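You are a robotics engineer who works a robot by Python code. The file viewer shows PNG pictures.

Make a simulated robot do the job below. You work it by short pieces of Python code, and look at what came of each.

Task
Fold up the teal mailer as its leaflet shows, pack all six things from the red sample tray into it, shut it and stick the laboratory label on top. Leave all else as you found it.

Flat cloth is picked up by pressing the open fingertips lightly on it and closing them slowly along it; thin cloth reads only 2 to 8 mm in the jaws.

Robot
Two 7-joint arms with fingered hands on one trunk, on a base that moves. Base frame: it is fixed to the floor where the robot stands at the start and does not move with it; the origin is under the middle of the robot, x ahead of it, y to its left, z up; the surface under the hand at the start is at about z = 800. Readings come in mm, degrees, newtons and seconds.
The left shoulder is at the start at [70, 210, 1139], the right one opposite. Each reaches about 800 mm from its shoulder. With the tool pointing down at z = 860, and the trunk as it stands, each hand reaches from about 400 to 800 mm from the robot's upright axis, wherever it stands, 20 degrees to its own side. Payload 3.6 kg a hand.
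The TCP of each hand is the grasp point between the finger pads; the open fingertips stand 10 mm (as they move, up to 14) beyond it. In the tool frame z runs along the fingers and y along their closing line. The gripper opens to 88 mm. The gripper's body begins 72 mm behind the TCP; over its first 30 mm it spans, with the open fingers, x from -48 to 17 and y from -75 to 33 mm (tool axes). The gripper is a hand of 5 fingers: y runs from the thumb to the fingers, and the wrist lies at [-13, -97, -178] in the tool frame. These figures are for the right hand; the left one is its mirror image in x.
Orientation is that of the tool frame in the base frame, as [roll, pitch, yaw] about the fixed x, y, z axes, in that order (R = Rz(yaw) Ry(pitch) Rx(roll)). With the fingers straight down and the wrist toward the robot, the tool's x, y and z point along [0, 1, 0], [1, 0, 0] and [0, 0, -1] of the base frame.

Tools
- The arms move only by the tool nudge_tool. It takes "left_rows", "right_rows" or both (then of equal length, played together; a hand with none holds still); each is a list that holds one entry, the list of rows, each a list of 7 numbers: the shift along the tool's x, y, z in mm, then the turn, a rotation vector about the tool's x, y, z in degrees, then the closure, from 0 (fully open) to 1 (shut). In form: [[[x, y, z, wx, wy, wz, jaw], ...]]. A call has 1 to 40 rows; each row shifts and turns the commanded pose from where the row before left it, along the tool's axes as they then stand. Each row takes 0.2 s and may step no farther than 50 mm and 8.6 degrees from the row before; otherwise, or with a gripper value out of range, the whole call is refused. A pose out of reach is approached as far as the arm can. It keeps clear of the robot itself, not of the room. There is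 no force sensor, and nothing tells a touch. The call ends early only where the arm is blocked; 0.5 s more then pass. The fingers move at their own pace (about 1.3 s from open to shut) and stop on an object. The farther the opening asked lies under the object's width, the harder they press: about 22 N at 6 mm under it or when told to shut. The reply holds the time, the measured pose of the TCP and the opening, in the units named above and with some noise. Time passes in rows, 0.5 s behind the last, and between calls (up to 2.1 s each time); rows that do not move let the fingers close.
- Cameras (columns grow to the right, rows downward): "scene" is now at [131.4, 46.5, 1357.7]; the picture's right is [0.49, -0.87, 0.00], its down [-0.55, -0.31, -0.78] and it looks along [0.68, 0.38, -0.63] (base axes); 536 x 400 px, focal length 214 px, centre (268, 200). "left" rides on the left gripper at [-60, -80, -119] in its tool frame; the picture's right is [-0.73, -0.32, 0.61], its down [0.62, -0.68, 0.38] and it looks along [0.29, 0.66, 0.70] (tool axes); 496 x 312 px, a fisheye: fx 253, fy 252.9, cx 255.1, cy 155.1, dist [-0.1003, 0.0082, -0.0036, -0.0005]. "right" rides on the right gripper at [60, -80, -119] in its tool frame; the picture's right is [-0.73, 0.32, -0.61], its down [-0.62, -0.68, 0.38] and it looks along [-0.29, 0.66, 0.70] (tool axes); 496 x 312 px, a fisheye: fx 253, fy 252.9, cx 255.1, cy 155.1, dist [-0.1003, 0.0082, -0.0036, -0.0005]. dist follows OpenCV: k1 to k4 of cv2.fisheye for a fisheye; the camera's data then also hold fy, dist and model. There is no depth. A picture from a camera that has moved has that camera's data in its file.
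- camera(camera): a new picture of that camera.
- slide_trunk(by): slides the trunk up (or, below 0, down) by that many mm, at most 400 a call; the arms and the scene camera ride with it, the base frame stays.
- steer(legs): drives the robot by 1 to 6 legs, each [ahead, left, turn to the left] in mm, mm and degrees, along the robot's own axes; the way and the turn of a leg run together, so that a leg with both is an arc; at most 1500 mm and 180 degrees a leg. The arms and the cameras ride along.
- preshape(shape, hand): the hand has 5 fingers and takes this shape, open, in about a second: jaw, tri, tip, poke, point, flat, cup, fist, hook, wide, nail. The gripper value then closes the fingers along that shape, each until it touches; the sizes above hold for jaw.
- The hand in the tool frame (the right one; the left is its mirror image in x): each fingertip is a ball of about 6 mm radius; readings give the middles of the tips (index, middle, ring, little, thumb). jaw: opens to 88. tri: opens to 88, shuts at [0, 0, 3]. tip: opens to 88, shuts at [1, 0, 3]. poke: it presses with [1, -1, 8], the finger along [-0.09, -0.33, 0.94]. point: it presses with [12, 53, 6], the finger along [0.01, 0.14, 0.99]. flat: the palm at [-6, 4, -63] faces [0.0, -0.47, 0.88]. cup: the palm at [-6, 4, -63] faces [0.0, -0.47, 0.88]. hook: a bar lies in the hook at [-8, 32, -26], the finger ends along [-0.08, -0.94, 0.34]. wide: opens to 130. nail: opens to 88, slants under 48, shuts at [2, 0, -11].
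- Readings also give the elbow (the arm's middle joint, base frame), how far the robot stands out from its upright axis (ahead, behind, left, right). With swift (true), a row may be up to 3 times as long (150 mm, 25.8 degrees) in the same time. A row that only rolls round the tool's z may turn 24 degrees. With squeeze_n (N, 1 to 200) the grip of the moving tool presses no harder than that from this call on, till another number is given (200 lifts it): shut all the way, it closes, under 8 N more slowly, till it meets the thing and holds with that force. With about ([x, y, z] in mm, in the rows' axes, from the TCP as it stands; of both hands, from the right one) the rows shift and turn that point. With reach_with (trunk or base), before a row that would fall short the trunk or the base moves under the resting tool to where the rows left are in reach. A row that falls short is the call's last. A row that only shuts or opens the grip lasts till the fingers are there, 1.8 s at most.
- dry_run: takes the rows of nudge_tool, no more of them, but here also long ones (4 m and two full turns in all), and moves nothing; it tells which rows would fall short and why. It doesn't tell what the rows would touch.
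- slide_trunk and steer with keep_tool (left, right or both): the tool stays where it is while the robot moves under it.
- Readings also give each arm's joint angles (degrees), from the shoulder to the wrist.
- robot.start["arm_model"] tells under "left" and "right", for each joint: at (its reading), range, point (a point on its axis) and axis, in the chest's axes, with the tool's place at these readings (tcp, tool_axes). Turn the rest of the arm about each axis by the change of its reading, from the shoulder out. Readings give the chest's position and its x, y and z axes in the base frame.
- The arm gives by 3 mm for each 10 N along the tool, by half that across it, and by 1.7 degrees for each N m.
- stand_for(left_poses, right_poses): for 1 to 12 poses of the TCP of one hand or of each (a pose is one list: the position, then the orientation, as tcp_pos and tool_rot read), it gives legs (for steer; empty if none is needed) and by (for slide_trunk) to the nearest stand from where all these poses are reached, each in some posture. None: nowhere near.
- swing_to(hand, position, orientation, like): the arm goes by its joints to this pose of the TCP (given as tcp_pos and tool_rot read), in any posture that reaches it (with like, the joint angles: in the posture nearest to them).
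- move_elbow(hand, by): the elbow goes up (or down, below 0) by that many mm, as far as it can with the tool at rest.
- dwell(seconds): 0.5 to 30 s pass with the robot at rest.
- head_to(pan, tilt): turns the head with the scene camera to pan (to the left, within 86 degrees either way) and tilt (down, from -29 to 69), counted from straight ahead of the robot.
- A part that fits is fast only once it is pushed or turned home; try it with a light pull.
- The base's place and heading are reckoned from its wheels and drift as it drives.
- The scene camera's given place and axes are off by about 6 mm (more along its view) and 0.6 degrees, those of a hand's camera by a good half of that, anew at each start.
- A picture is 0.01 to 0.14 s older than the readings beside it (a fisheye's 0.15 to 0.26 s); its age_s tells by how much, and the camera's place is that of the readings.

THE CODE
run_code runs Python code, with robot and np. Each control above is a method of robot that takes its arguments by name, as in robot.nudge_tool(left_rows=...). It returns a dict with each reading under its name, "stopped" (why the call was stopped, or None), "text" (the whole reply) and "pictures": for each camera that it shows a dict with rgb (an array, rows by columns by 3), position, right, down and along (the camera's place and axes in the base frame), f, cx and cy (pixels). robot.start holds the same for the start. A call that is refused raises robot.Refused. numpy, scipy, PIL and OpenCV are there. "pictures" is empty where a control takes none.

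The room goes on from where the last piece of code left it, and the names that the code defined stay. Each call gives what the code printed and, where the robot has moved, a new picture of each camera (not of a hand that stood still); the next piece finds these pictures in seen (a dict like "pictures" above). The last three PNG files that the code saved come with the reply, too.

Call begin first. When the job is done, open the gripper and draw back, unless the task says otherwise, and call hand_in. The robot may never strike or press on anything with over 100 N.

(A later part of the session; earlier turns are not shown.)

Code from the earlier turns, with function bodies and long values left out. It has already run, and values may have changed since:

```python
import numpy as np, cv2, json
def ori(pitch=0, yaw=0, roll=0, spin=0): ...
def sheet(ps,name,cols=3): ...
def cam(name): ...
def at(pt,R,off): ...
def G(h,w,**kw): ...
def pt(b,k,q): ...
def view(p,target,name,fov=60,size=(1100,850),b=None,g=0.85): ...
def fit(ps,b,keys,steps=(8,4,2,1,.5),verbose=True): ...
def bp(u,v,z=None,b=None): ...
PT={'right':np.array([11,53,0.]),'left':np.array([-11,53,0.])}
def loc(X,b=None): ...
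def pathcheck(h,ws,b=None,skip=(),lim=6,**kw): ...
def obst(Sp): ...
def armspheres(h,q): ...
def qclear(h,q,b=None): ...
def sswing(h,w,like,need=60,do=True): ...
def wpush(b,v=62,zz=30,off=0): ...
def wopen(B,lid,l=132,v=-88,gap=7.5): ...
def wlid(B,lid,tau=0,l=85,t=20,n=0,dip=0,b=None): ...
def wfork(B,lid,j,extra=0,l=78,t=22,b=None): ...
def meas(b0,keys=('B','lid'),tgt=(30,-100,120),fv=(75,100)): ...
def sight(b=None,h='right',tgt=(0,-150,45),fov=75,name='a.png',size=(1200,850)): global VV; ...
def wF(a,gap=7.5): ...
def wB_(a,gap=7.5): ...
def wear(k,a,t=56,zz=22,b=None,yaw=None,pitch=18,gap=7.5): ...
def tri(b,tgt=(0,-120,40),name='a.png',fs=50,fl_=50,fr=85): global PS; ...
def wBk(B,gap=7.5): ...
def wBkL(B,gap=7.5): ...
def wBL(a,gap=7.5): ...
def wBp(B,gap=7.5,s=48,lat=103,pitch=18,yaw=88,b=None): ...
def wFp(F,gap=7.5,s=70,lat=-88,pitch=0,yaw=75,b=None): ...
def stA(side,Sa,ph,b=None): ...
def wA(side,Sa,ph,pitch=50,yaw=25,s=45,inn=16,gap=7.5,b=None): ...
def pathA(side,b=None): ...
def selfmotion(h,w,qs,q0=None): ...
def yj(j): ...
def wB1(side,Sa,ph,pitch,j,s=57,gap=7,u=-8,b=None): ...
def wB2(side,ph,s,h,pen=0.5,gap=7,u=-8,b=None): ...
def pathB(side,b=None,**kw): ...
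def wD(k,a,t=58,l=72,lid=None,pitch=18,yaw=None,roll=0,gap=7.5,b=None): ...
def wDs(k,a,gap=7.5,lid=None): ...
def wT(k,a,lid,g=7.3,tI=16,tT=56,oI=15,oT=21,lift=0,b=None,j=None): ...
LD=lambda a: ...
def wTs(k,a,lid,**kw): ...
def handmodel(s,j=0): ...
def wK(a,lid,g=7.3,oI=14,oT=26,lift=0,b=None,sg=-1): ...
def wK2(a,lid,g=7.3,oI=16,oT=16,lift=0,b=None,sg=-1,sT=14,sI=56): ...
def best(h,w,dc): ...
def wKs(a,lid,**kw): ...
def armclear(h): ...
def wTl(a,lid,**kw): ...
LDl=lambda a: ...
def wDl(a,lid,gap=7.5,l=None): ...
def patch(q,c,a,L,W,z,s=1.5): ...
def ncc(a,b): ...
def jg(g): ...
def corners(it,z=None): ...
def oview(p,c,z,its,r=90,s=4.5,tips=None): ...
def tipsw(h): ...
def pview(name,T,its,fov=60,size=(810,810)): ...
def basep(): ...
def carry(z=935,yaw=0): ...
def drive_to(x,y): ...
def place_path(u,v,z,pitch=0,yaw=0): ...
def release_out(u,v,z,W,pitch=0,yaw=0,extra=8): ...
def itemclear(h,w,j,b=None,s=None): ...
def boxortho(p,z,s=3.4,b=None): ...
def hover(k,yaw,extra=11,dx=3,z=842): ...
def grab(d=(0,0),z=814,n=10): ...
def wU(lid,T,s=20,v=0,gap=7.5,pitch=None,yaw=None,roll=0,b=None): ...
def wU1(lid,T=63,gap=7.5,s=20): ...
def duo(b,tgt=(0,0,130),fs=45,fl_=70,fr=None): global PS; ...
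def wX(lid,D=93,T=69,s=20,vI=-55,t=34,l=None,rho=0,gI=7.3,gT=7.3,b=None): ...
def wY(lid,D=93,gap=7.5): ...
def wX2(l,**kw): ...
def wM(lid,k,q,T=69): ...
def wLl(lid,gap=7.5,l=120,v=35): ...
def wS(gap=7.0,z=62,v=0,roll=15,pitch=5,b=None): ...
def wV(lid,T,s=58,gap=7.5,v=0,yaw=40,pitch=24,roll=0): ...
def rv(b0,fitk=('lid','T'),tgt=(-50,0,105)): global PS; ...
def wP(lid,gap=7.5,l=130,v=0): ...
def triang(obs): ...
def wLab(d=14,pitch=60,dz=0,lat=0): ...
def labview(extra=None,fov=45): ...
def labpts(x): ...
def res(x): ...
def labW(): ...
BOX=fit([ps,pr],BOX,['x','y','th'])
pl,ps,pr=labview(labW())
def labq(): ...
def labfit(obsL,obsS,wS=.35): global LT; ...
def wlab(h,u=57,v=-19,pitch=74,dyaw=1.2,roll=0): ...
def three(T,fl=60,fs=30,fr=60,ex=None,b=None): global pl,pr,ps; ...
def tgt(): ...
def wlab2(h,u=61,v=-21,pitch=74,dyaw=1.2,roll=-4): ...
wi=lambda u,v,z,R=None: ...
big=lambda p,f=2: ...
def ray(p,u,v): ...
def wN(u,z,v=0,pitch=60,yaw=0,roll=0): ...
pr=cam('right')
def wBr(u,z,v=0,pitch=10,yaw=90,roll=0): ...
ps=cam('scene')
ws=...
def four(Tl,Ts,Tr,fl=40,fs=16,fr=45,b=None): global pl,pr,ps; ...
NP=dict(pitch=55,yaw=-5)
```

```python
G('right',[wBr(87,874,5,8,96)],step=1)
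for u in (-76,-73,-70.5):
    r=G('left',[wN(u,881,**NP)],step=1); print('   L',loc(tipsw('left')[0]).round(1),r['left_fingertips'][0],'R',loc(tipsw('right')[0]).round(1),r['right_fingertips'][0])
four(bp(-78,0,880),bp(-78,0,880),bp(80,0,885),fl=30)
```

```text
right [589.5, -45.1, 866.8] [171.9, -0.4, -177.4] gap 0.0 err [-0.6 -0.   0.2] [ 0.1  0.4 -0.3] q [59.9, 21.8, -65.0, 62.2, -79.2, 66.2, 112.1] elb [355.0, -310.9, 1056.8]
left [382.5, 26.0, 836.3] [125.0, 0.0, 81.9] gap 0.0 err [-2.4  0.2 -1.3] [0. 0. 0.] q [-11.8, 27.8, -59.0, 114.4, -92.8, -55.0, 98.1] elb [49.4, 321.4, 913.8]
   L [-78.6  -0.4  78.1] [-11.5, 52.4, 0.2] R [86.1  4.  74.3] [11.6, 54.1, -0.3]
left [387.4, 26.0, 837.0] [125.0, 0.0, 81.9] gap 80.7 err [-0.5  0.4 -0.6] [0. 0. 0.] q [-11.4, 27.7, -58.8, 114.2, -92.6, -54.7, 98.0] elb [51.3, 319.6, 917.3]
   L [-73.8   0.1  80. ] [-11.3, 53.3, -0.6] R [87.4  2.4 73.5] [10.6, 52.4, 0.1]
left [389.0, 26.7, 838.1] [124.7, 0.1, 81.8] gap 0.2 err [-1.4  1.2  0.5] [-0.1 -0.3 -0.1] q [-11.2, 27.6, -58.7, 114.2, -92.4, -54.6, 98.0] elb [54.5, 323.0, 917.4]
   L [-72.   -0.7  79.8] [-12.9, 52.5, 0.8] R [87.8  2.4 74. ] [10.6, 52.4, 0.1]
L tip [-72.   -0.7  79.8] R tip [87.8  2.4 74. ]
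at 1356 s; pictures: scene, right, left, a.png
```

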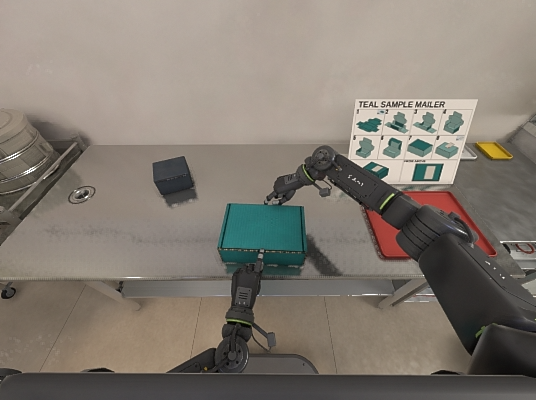

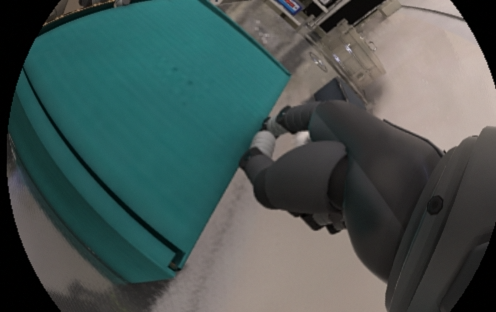

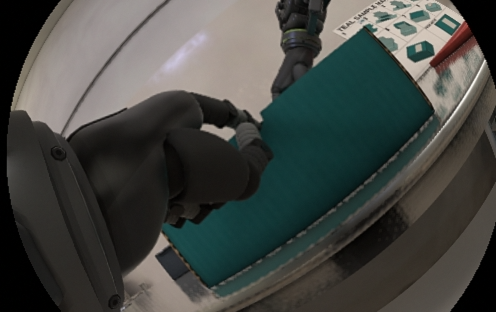

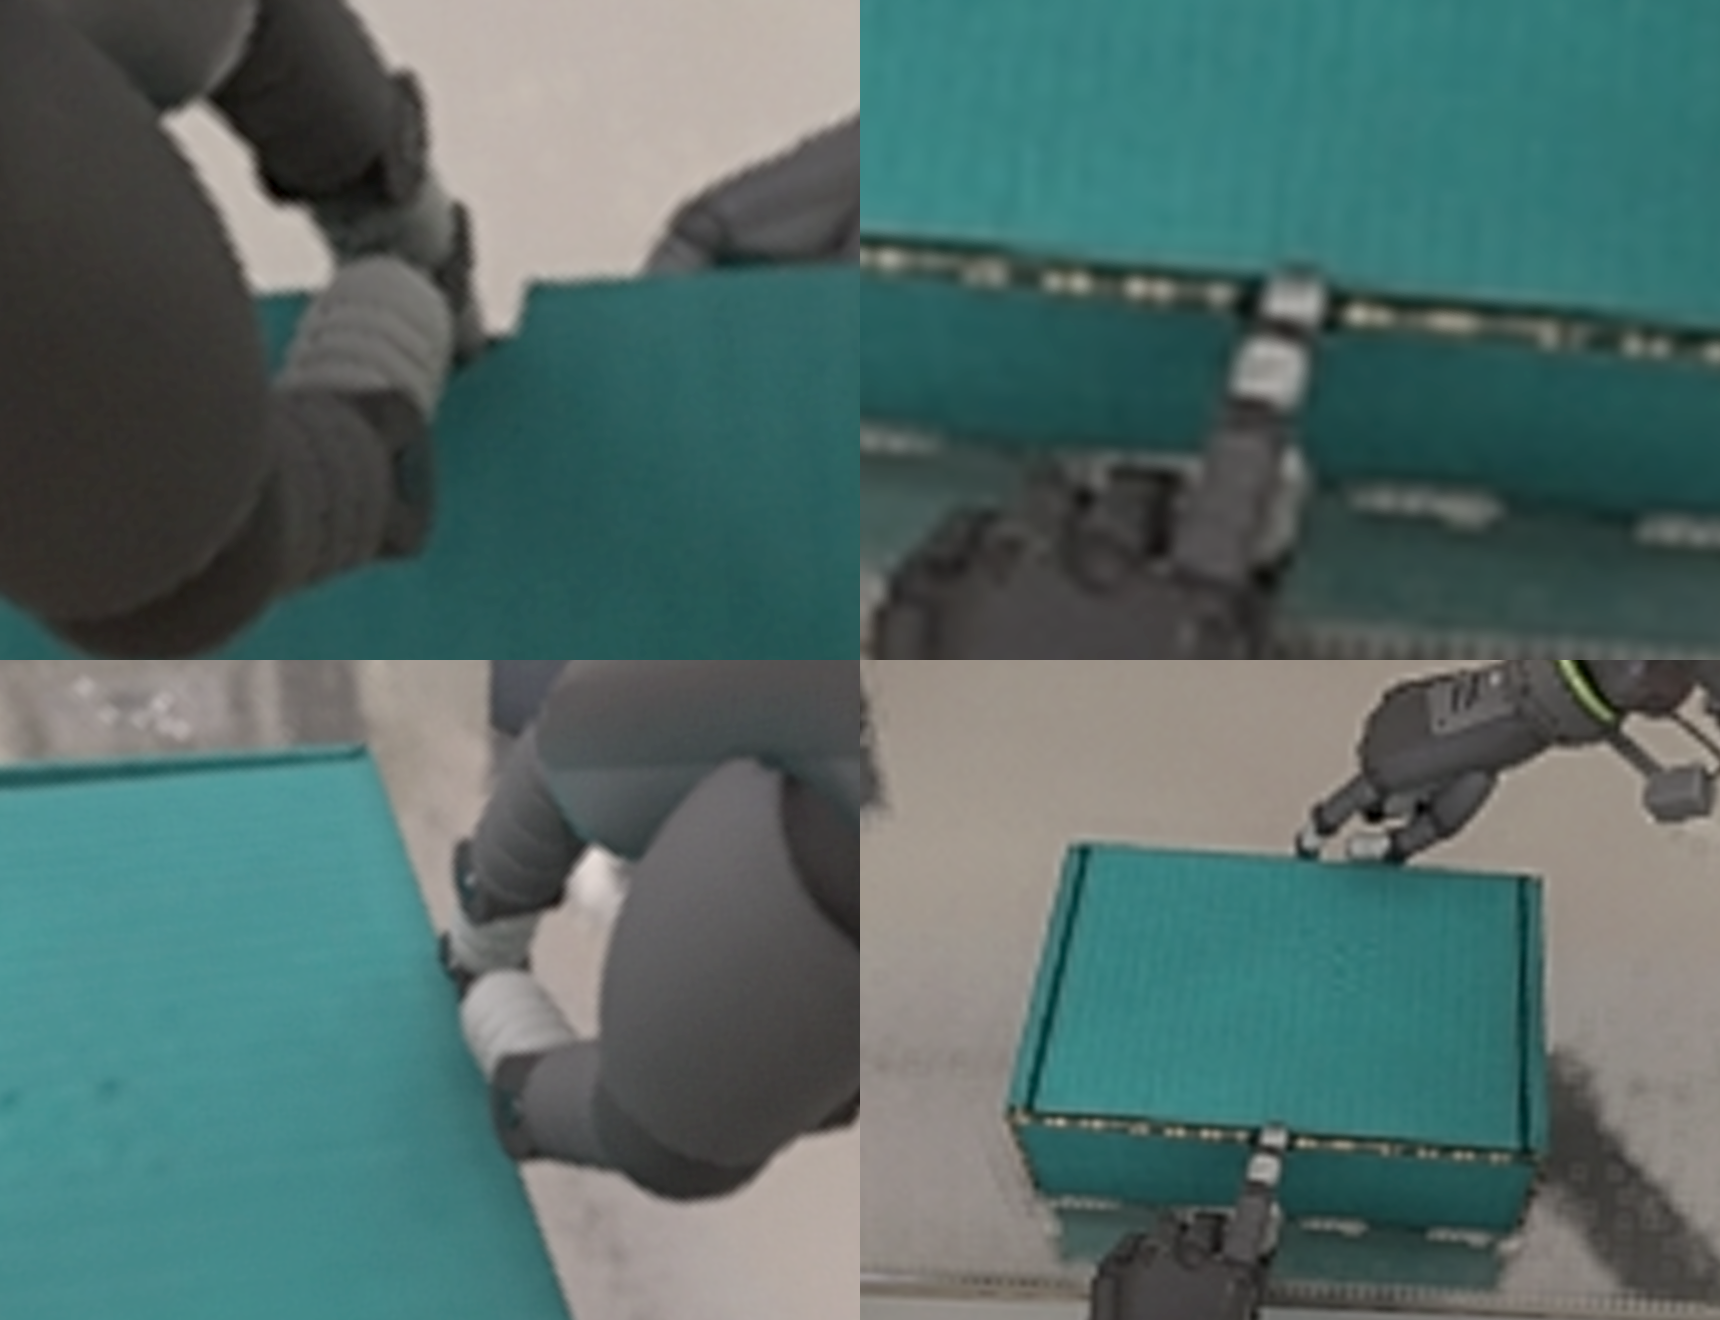

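```python
BOX['x']+=3; BOX['y']-=0.2
r=G('left',[wN(-72,880.5,**NP)],step=1); print('   L',loc(tipsw('left')[0]).round(1),'R',loc(tipsw('right')[0]).round(1))
r=G('left',[wN(-71.5,891,**NP)],step=1.5)
four(bp(-78,0,885),bp(-78,0,885),bp(0,-50,885),fl=30,fr=90)
```

```text
left [390.1, 26.2, 836.4] [124.7, 0.0, 81.8] gap 80.4 err [-1.8  0.8 -0.7] [-0.  -0.3 -0.1] q [-11.0, 27.6, -58.7, 113.9, -92.6, -54.5, 98.3] elb [59.1, 321.7, 915.8]
   L [-74.4   0.1  79.8] R [84.8  3.6 74.1]
left [389.7, 24.9, 847.1] [124.7, -0.1, 81.8] gap 0.0 err [-2.7 -0.4 -0.5] [ 0.1 -0.3 -0.1] q [-11.3, 27.7, -58.3, 116.1, -91.3, -54.1, 95.9] elb [52.7, 321.8, 915.4]
L tip [-73.9  -1.2  90.1] R tip [85.1  3.6 74.1]
at 1359 s; pictures: scene, left, a.png
```

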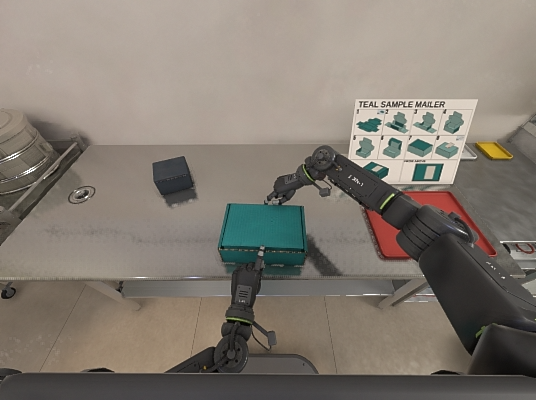

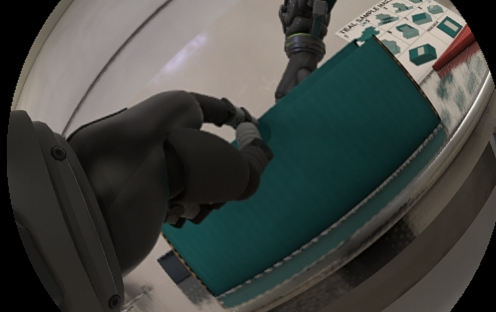

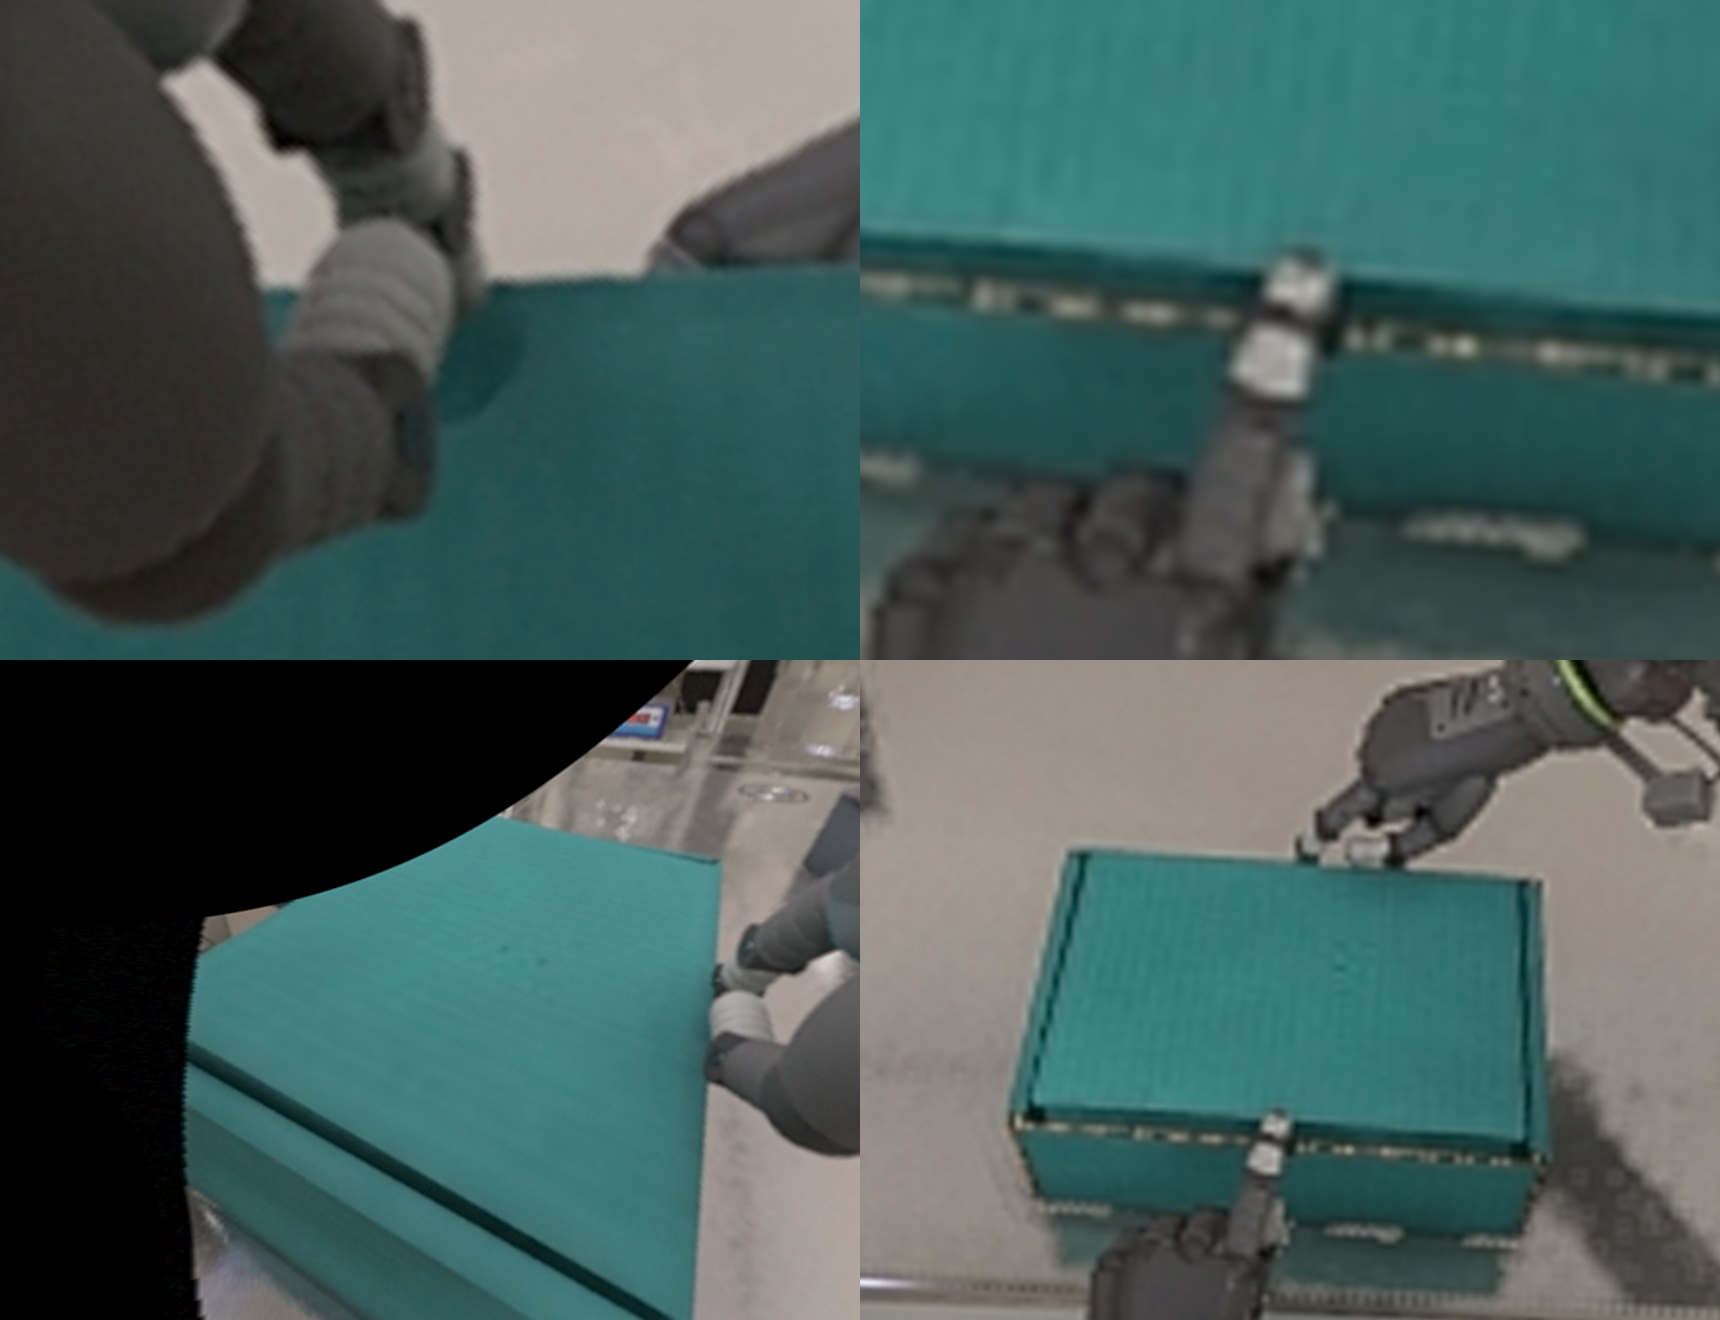

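```python
def wArc(a,r=149.8,v=0,**kw):
    k=dict(NP,**kw); return wN(78.5-r*np.cos(np.radians(a)),884.5+r*np.sin(np.radians(a)),v=v,**k)
G('left',[wArc(a) for a in (6,9,12,15,18)],step=3)
four(bp(-70,0,900),bp(-60,0,900),bp(0,-50,895),fl=70,fs=30,fr=90)
```

```text
left [400.5, 26.0, 885.5] [125.2, 0.1, 81.9] gap 0.0 err [ 0.6  1.1 -1.9] [-0.1  0.2 -0. ] q [-11.3, 27.3, -56.0, 123.7, -83.7, -52.6, 85.6] elb [57.1, 319.5, 917.5]
L tip [-64.3   0.3 126.7] R tip [82.3  5.2 74.9]
at 1363 s; pictures: scene, right, left, a.png
```

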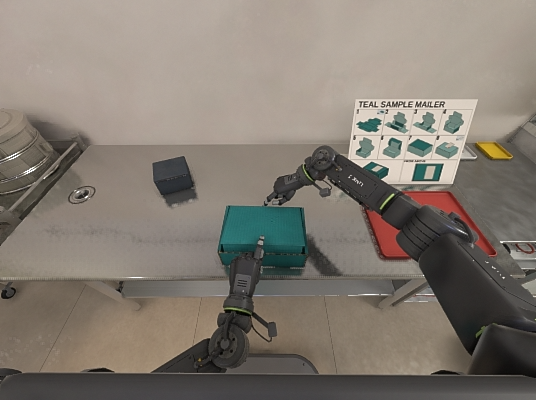

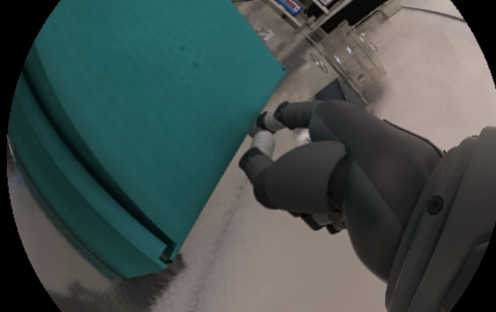

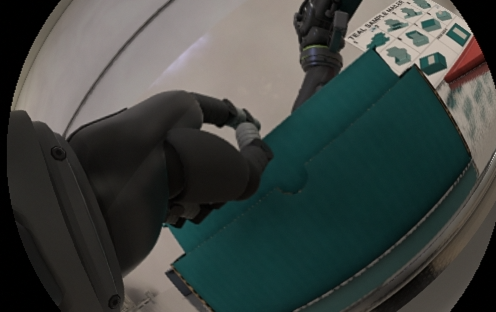

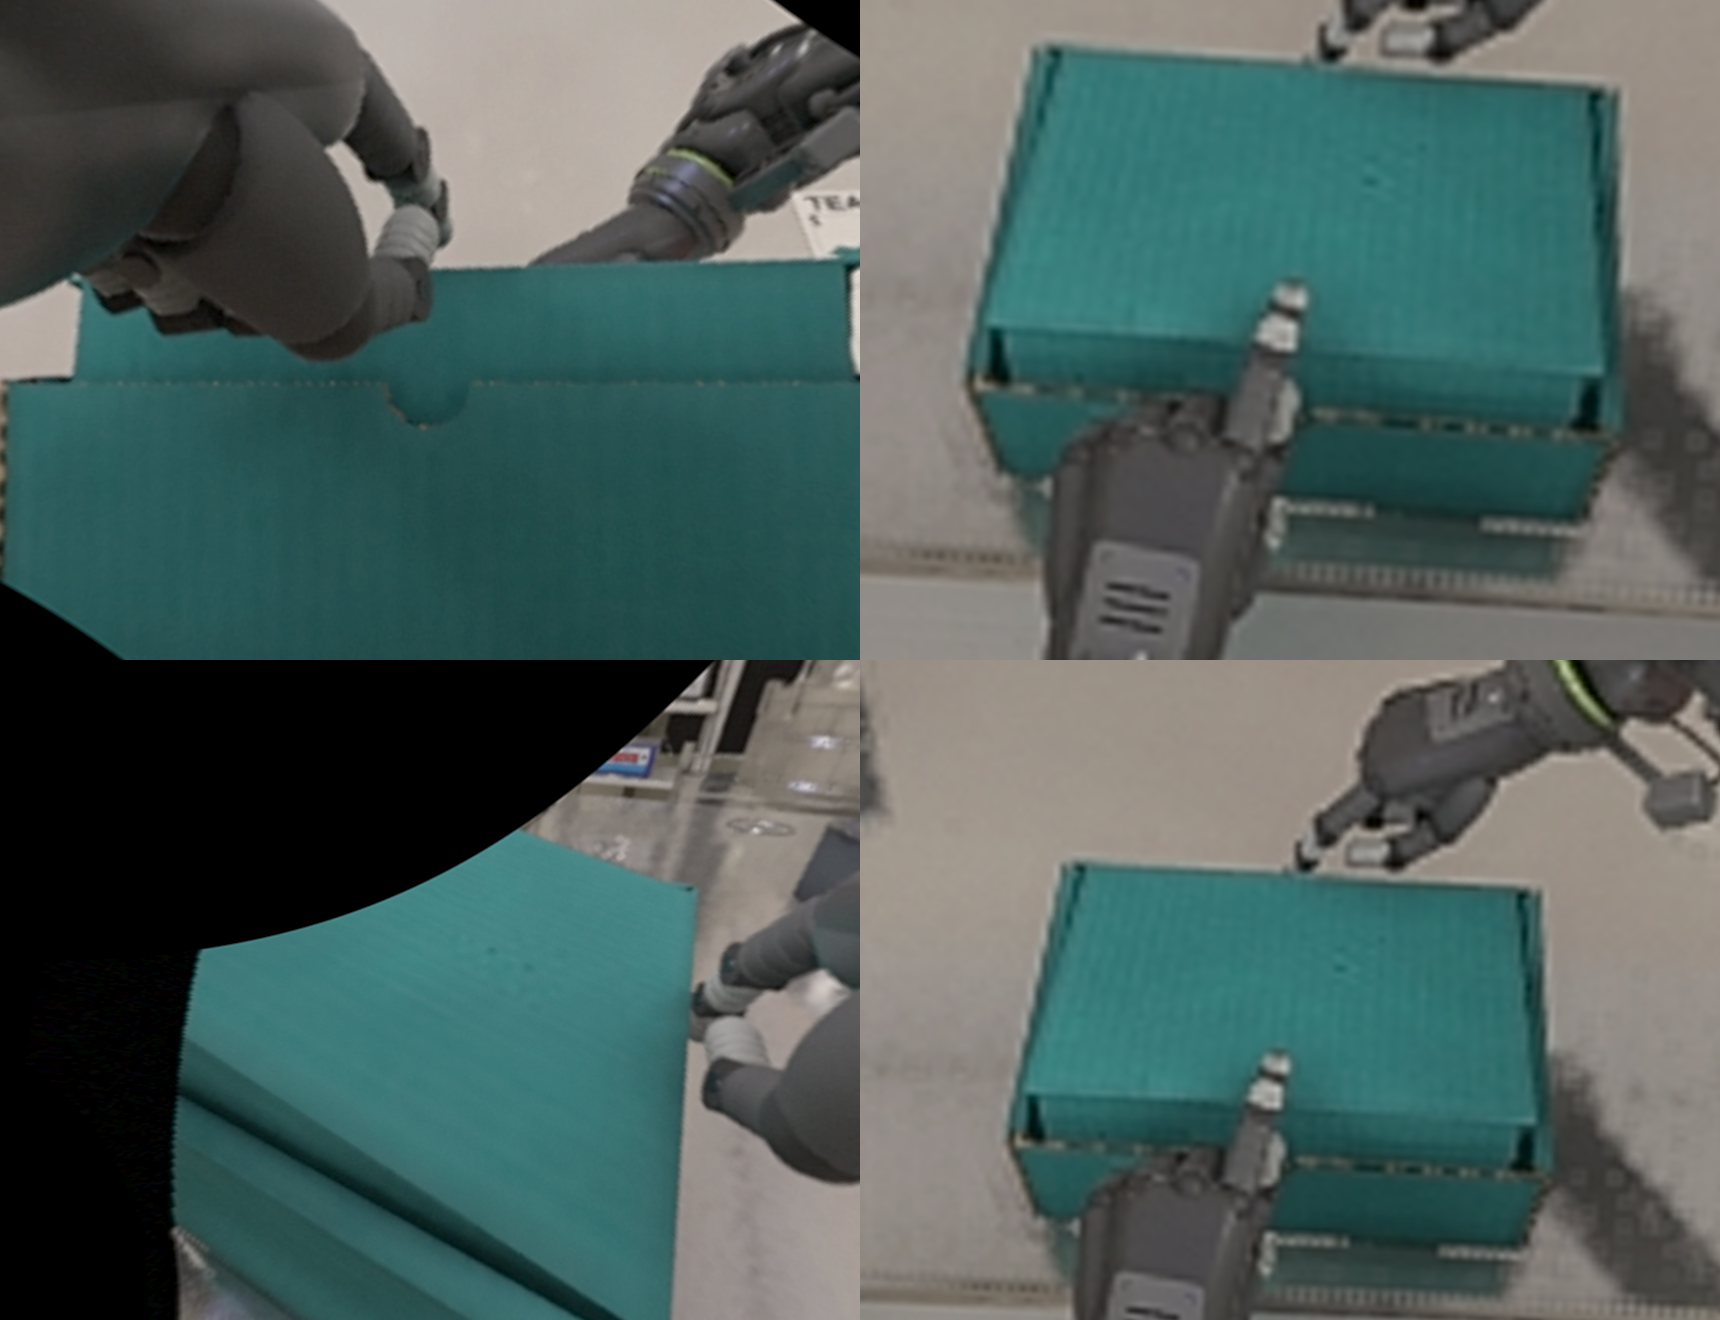

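```python
b=dict(BOX,lid=79,T=95)
b=fit([ps],b,['x','y','th','lid']); b2=fit([ps,pl],b,['x','y','th','lid','T'])
four(bp(-70,0,900),bp(-60,0,900),bp(0,-50,895),fl=70,fs=30,fr=90,b=b)
```

```text
{'x': 484.3, 'y': 4.3, 'th': -0.1, 'lid': 79} cost 1362
{'x': 488.3, 'y': 7.3, 'th': -1.6, 'lid': 79.5, 'T': 88} cost 5104
L tip [-64.3   0.3 126.7] R tip [82.3  5.2 74.9]
at 1363 s; pictures: a.png
```

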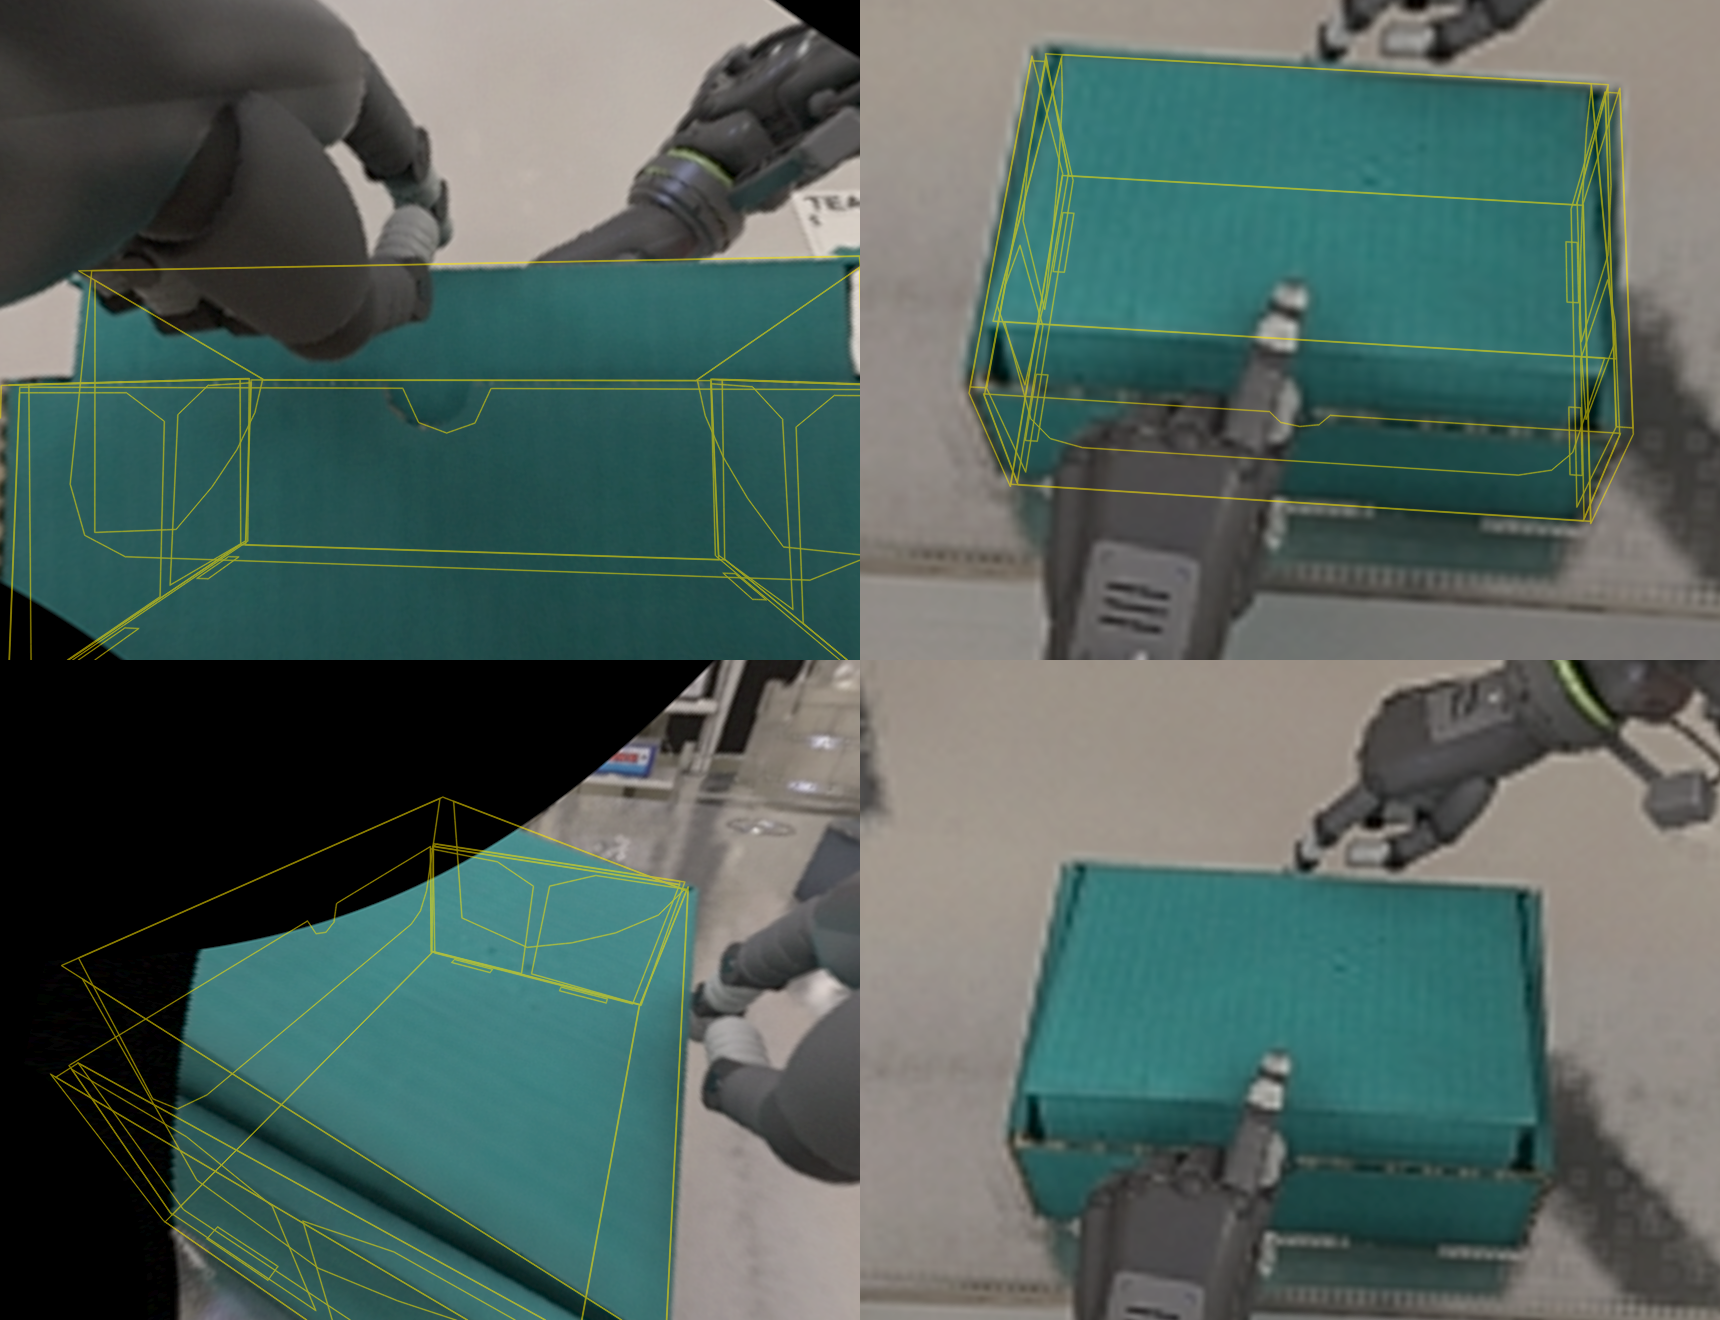

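```python
BOX.update(x=485.5,y=7.5,th=-2.3,lid=79.5,T=96)
print(loc(pt(BOX,'T',(9,0,-7.5))),loc(tipsw('left')[0]),loc(tipsw('right')[0]))
G('left',[wN(-84,930,v=-2,**NP),wN(-84,909,v=-2,**NP)],step=4)
G('right',[wBr(87.5,874,3,8,96)],step=1)
for u in (-77,-74,-72):
    r=G('left',[wN(u,909,v=-2,**NP)],step=1); print('   L',loc(tipsw('left')[0]).round(1),'R',loc(tipsw('right')[0]).round(1))
four(bp(-70,0,900),bp(-60,0,900),bp(0,-50,895),fl=70,fs=30,fr=90,b=BOX)
```

```text
[-74.    0.  107.5] [-57.4   0.3 126.7] [89.2  3.2 74.9]
left [370.8, 23.0, 864.8] [125.2, 0.0, 82.4] gap 0.0 err [-1.9 -0.6 -0.8] [ 0.   0.2 -0.3] q [-14.6, 27.8, -58.6, 120.9, -91.4, -55.1, 91.7] elb [39.9, 324.3, 918.1]
right [586.8, -45.8, 866.2] [171.9, 0.0, -176.3] gap 0.0 err [-0.6 -1.1 -0.4] [ 0.1  0.  -0. ] q [59.7, 22.0, -65.0, 62.5, -79.0, 66.5, 111.3] elb [351.4, -311.0, 1057.9]
left [378.9, 23.0, 865.6] [125.2, 0.0, 82.5] gap 0.0 err [-0.8 -0.4  0. ] [ 0.   0.2 -0.2] q [-13.7, 27.3, -57.9, 120.6, -90.1, -54.4, 90.9] elb [42.6, 320.1, 916.5]
   L [-78.7  -3.3 106.7] R [85.3  2.  73.5]
left [382.9, 23.7, 866.2] [124.9, 0.0, 82.8] gap 80.4 err [0.2 0.5 0.6] [-0.  -0.1  0.1] q [-13.4, 26.8, -57.7, 120.2, -90.0, -54.5, 90.9] elb [43.3, 315.6, 914.9]
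   L [-74.9  -2.3 107.5] R [85.4  2.1 73.7]
left [383.1, 23.9, 866.0] [124.9, 0.0, 82.8] gap 0.2 err [-1.6  0.7  0.4] [-0.  -0.1  0.1] q [-12.6, 27.3, -58.4, 120.2, -89.6, -55.0, 91.1] elb [47.5, 319.8, 915.9]
   L [-74.7  -2.1 107.3] R [86.8  0.6 72.8]
L tip [-74.7  -2.1 107.3] R tip [86.8  0.6 72.8]
at 1372 s; pictures: scene, right, left, a.png
```

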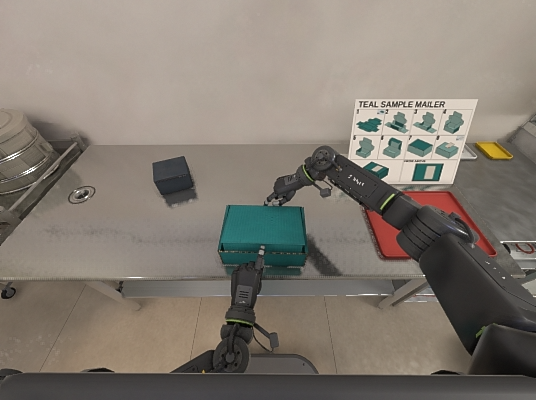

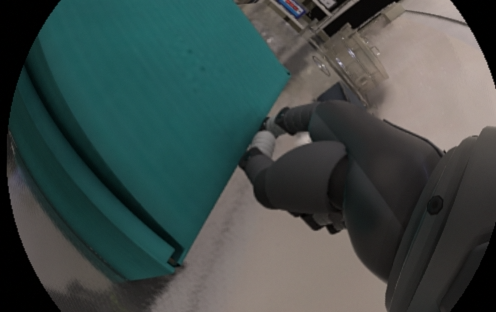

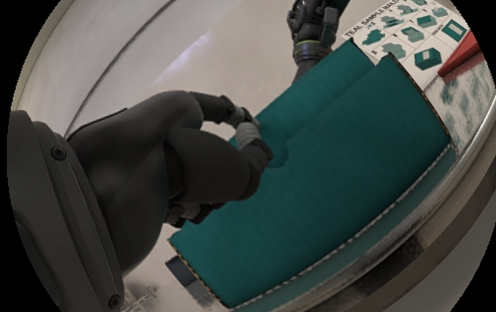

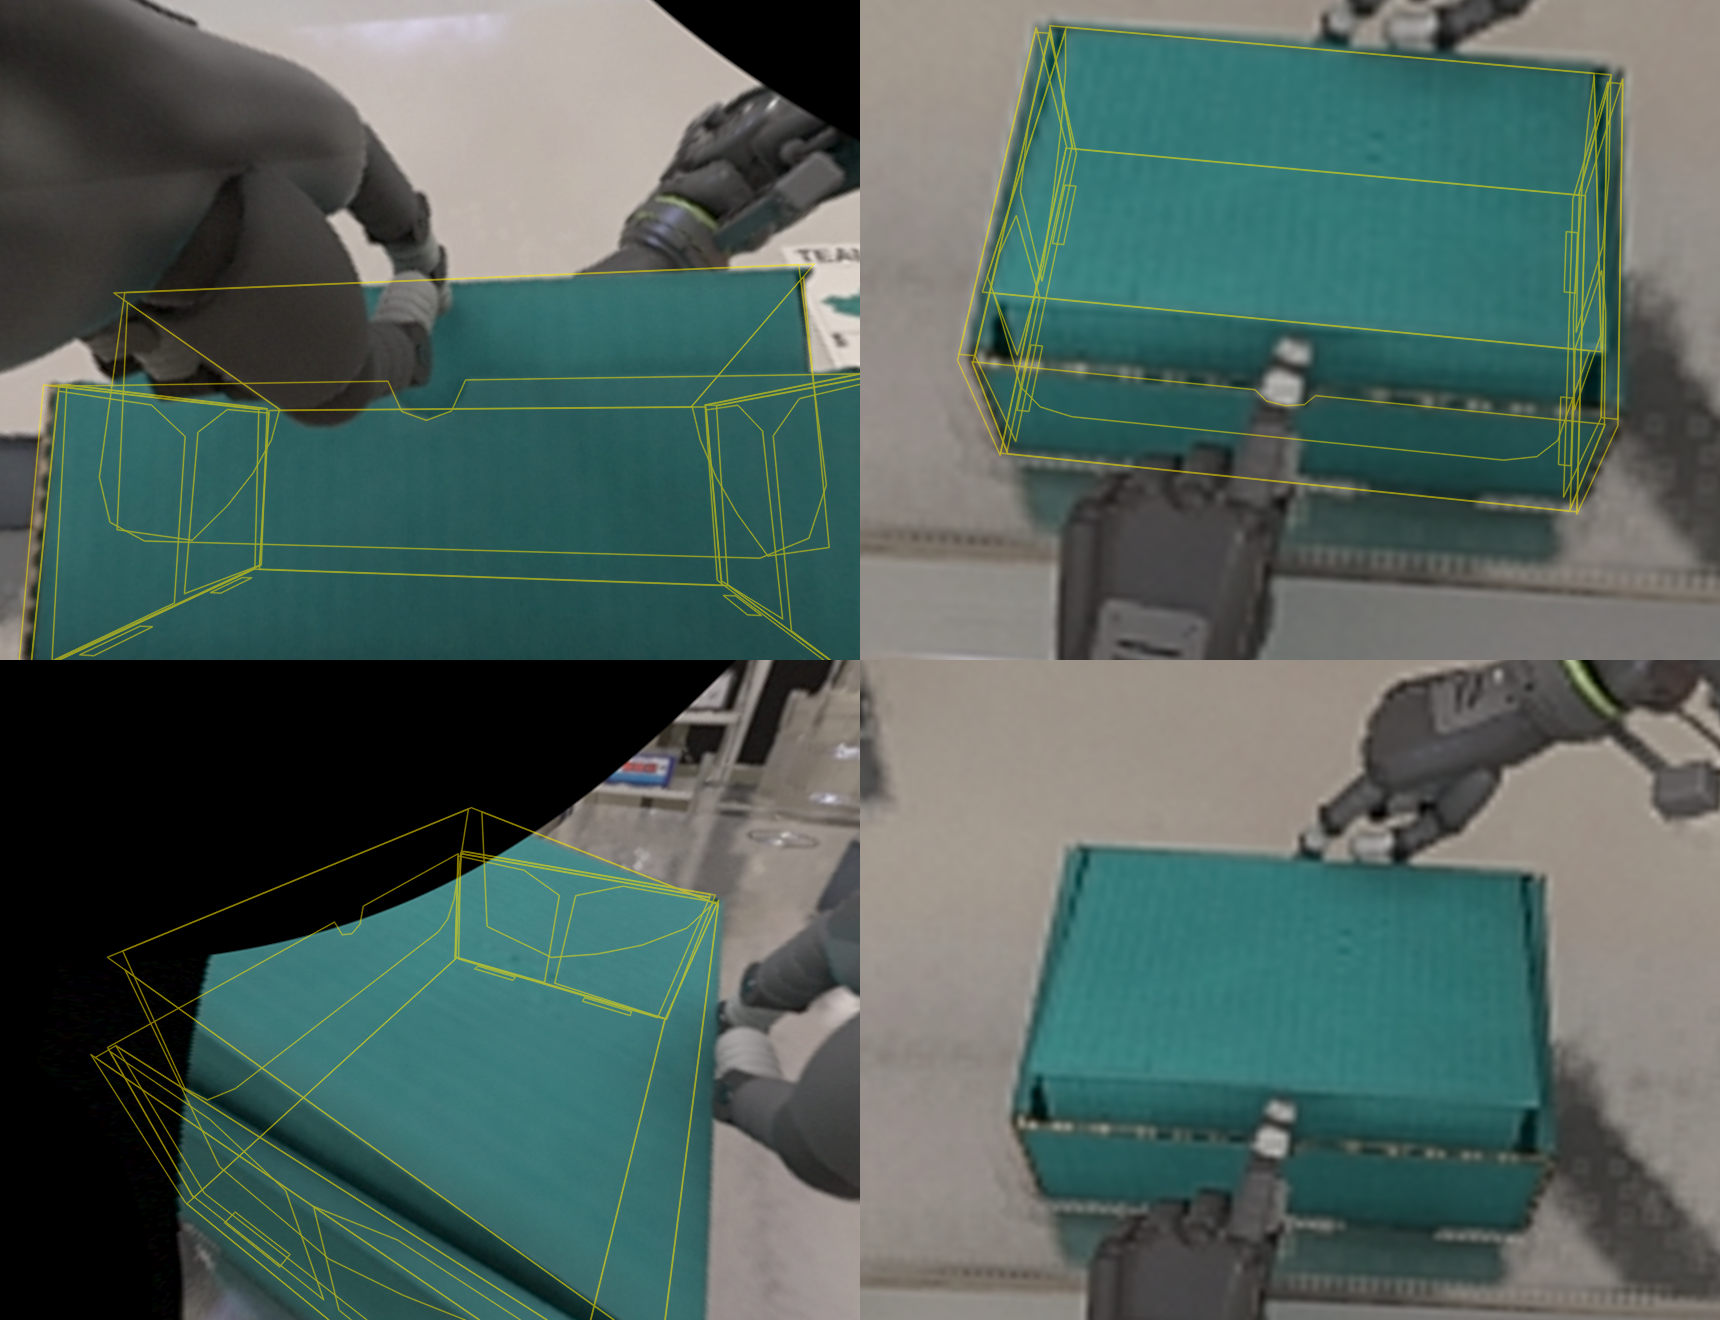

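```python
def wArc(a,r=153.5,v=-2,**kw):
    k=dict(NP,**kw); return wN(80-r*np.cos(np.radians(a)),884.5+r*np.sin(np.radians(a)),v=v,**k)
G('left',[wArc(a) for a in (12,15,18,21)],step=2.5)
four(bp(-70,0,900),bp(-60,0,900),bp(0,-50,895),fl=70,fs=30,fr=90,b=dict(BOX,lid=67.5,T=104))
```

```text
left [393.0, 24.0, 895.7] [124.9, 0.0, 82.8] gap 0.2 err [-0.4  1.2 -0.4] [-0.  -0.1  0.1] q [-12.2, 26.8, -56.8, 125.7, -84.2, -53.9, 83.4] elb [49.3, 319.4, 912.2]
L tip [-64.3  -1.7 137.5] R tip [87.   1.6 73.2]
at 1376 s; pictures: scene, right, left, a.png
```

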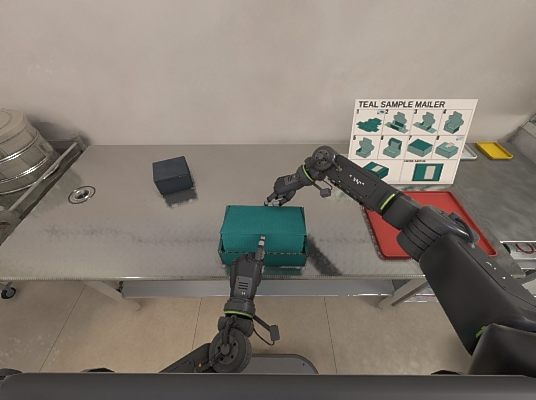

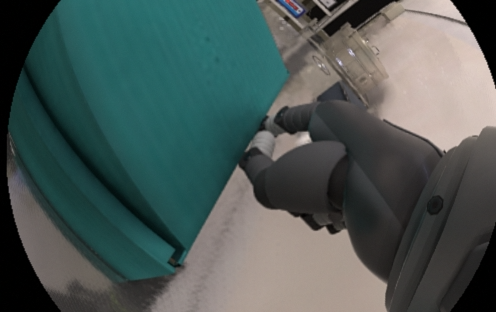

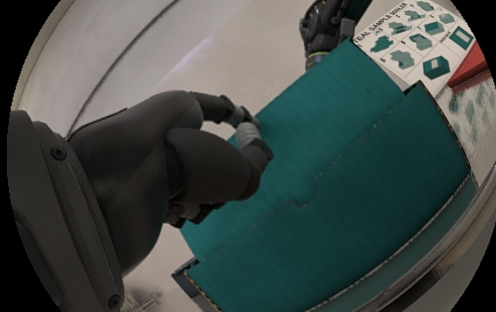

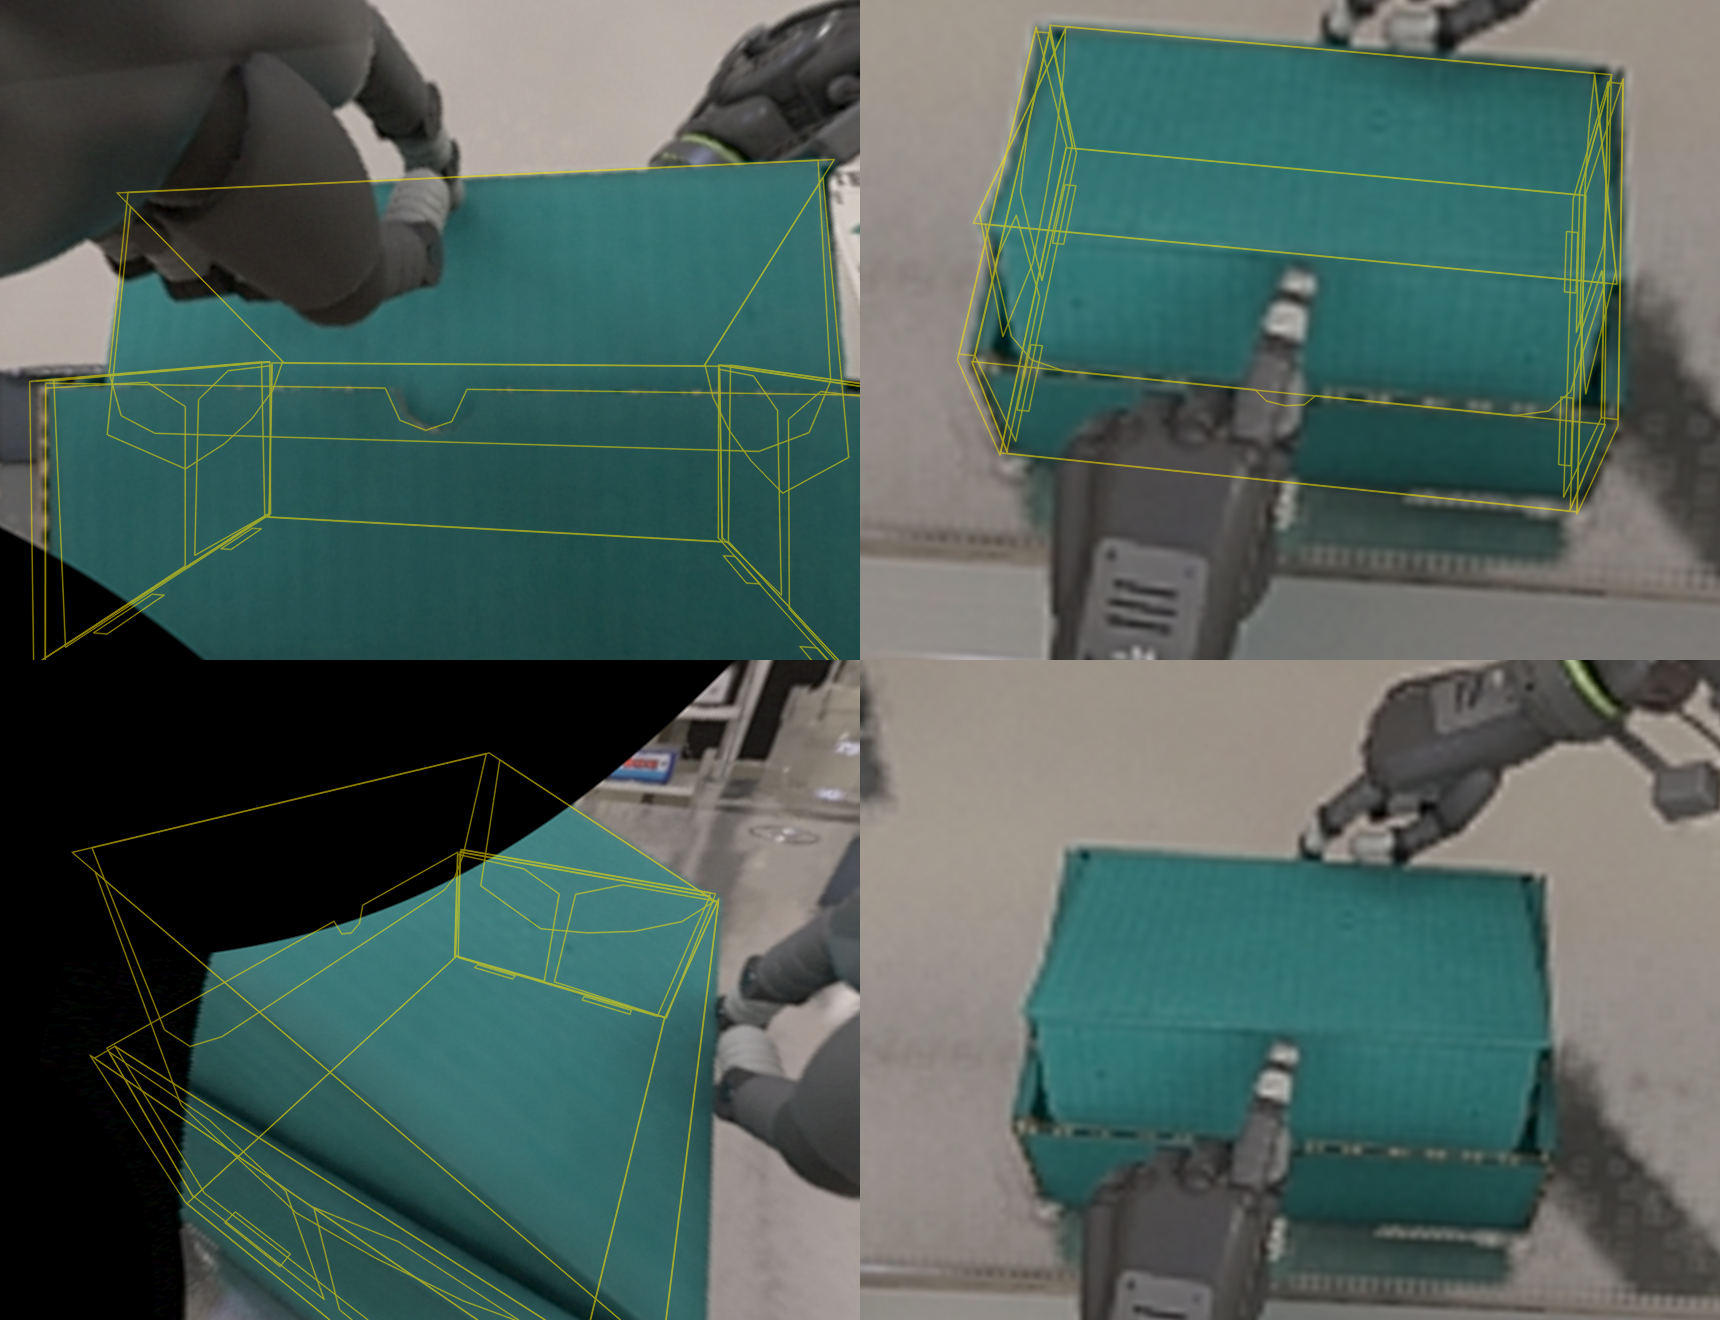

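```python
G('left',[wArc(a) for a in (23,25)],step=2.5)
four(bp(-70,0,885),bp(-60,0,900),bp(0,-50,895),fl=30,fs=30,fr=90)
```

```text
left [397.2, 22.9, 904.9] [124.9, 0.0, 82.7] gap 80.7 err [-0.4  0.3 -1.1] [-0.  -0.1  0. ] q [-11.7, 26.4, -56.2, 127.0, -82.2, -53.5, 81.0] elb [52.6, 318.0, 917.2]
L tip [-60.   -1.3 145.9] R tip [87.4  1.1 73.4]
at 1381 s; pictures: scene, right, left, a.png
```

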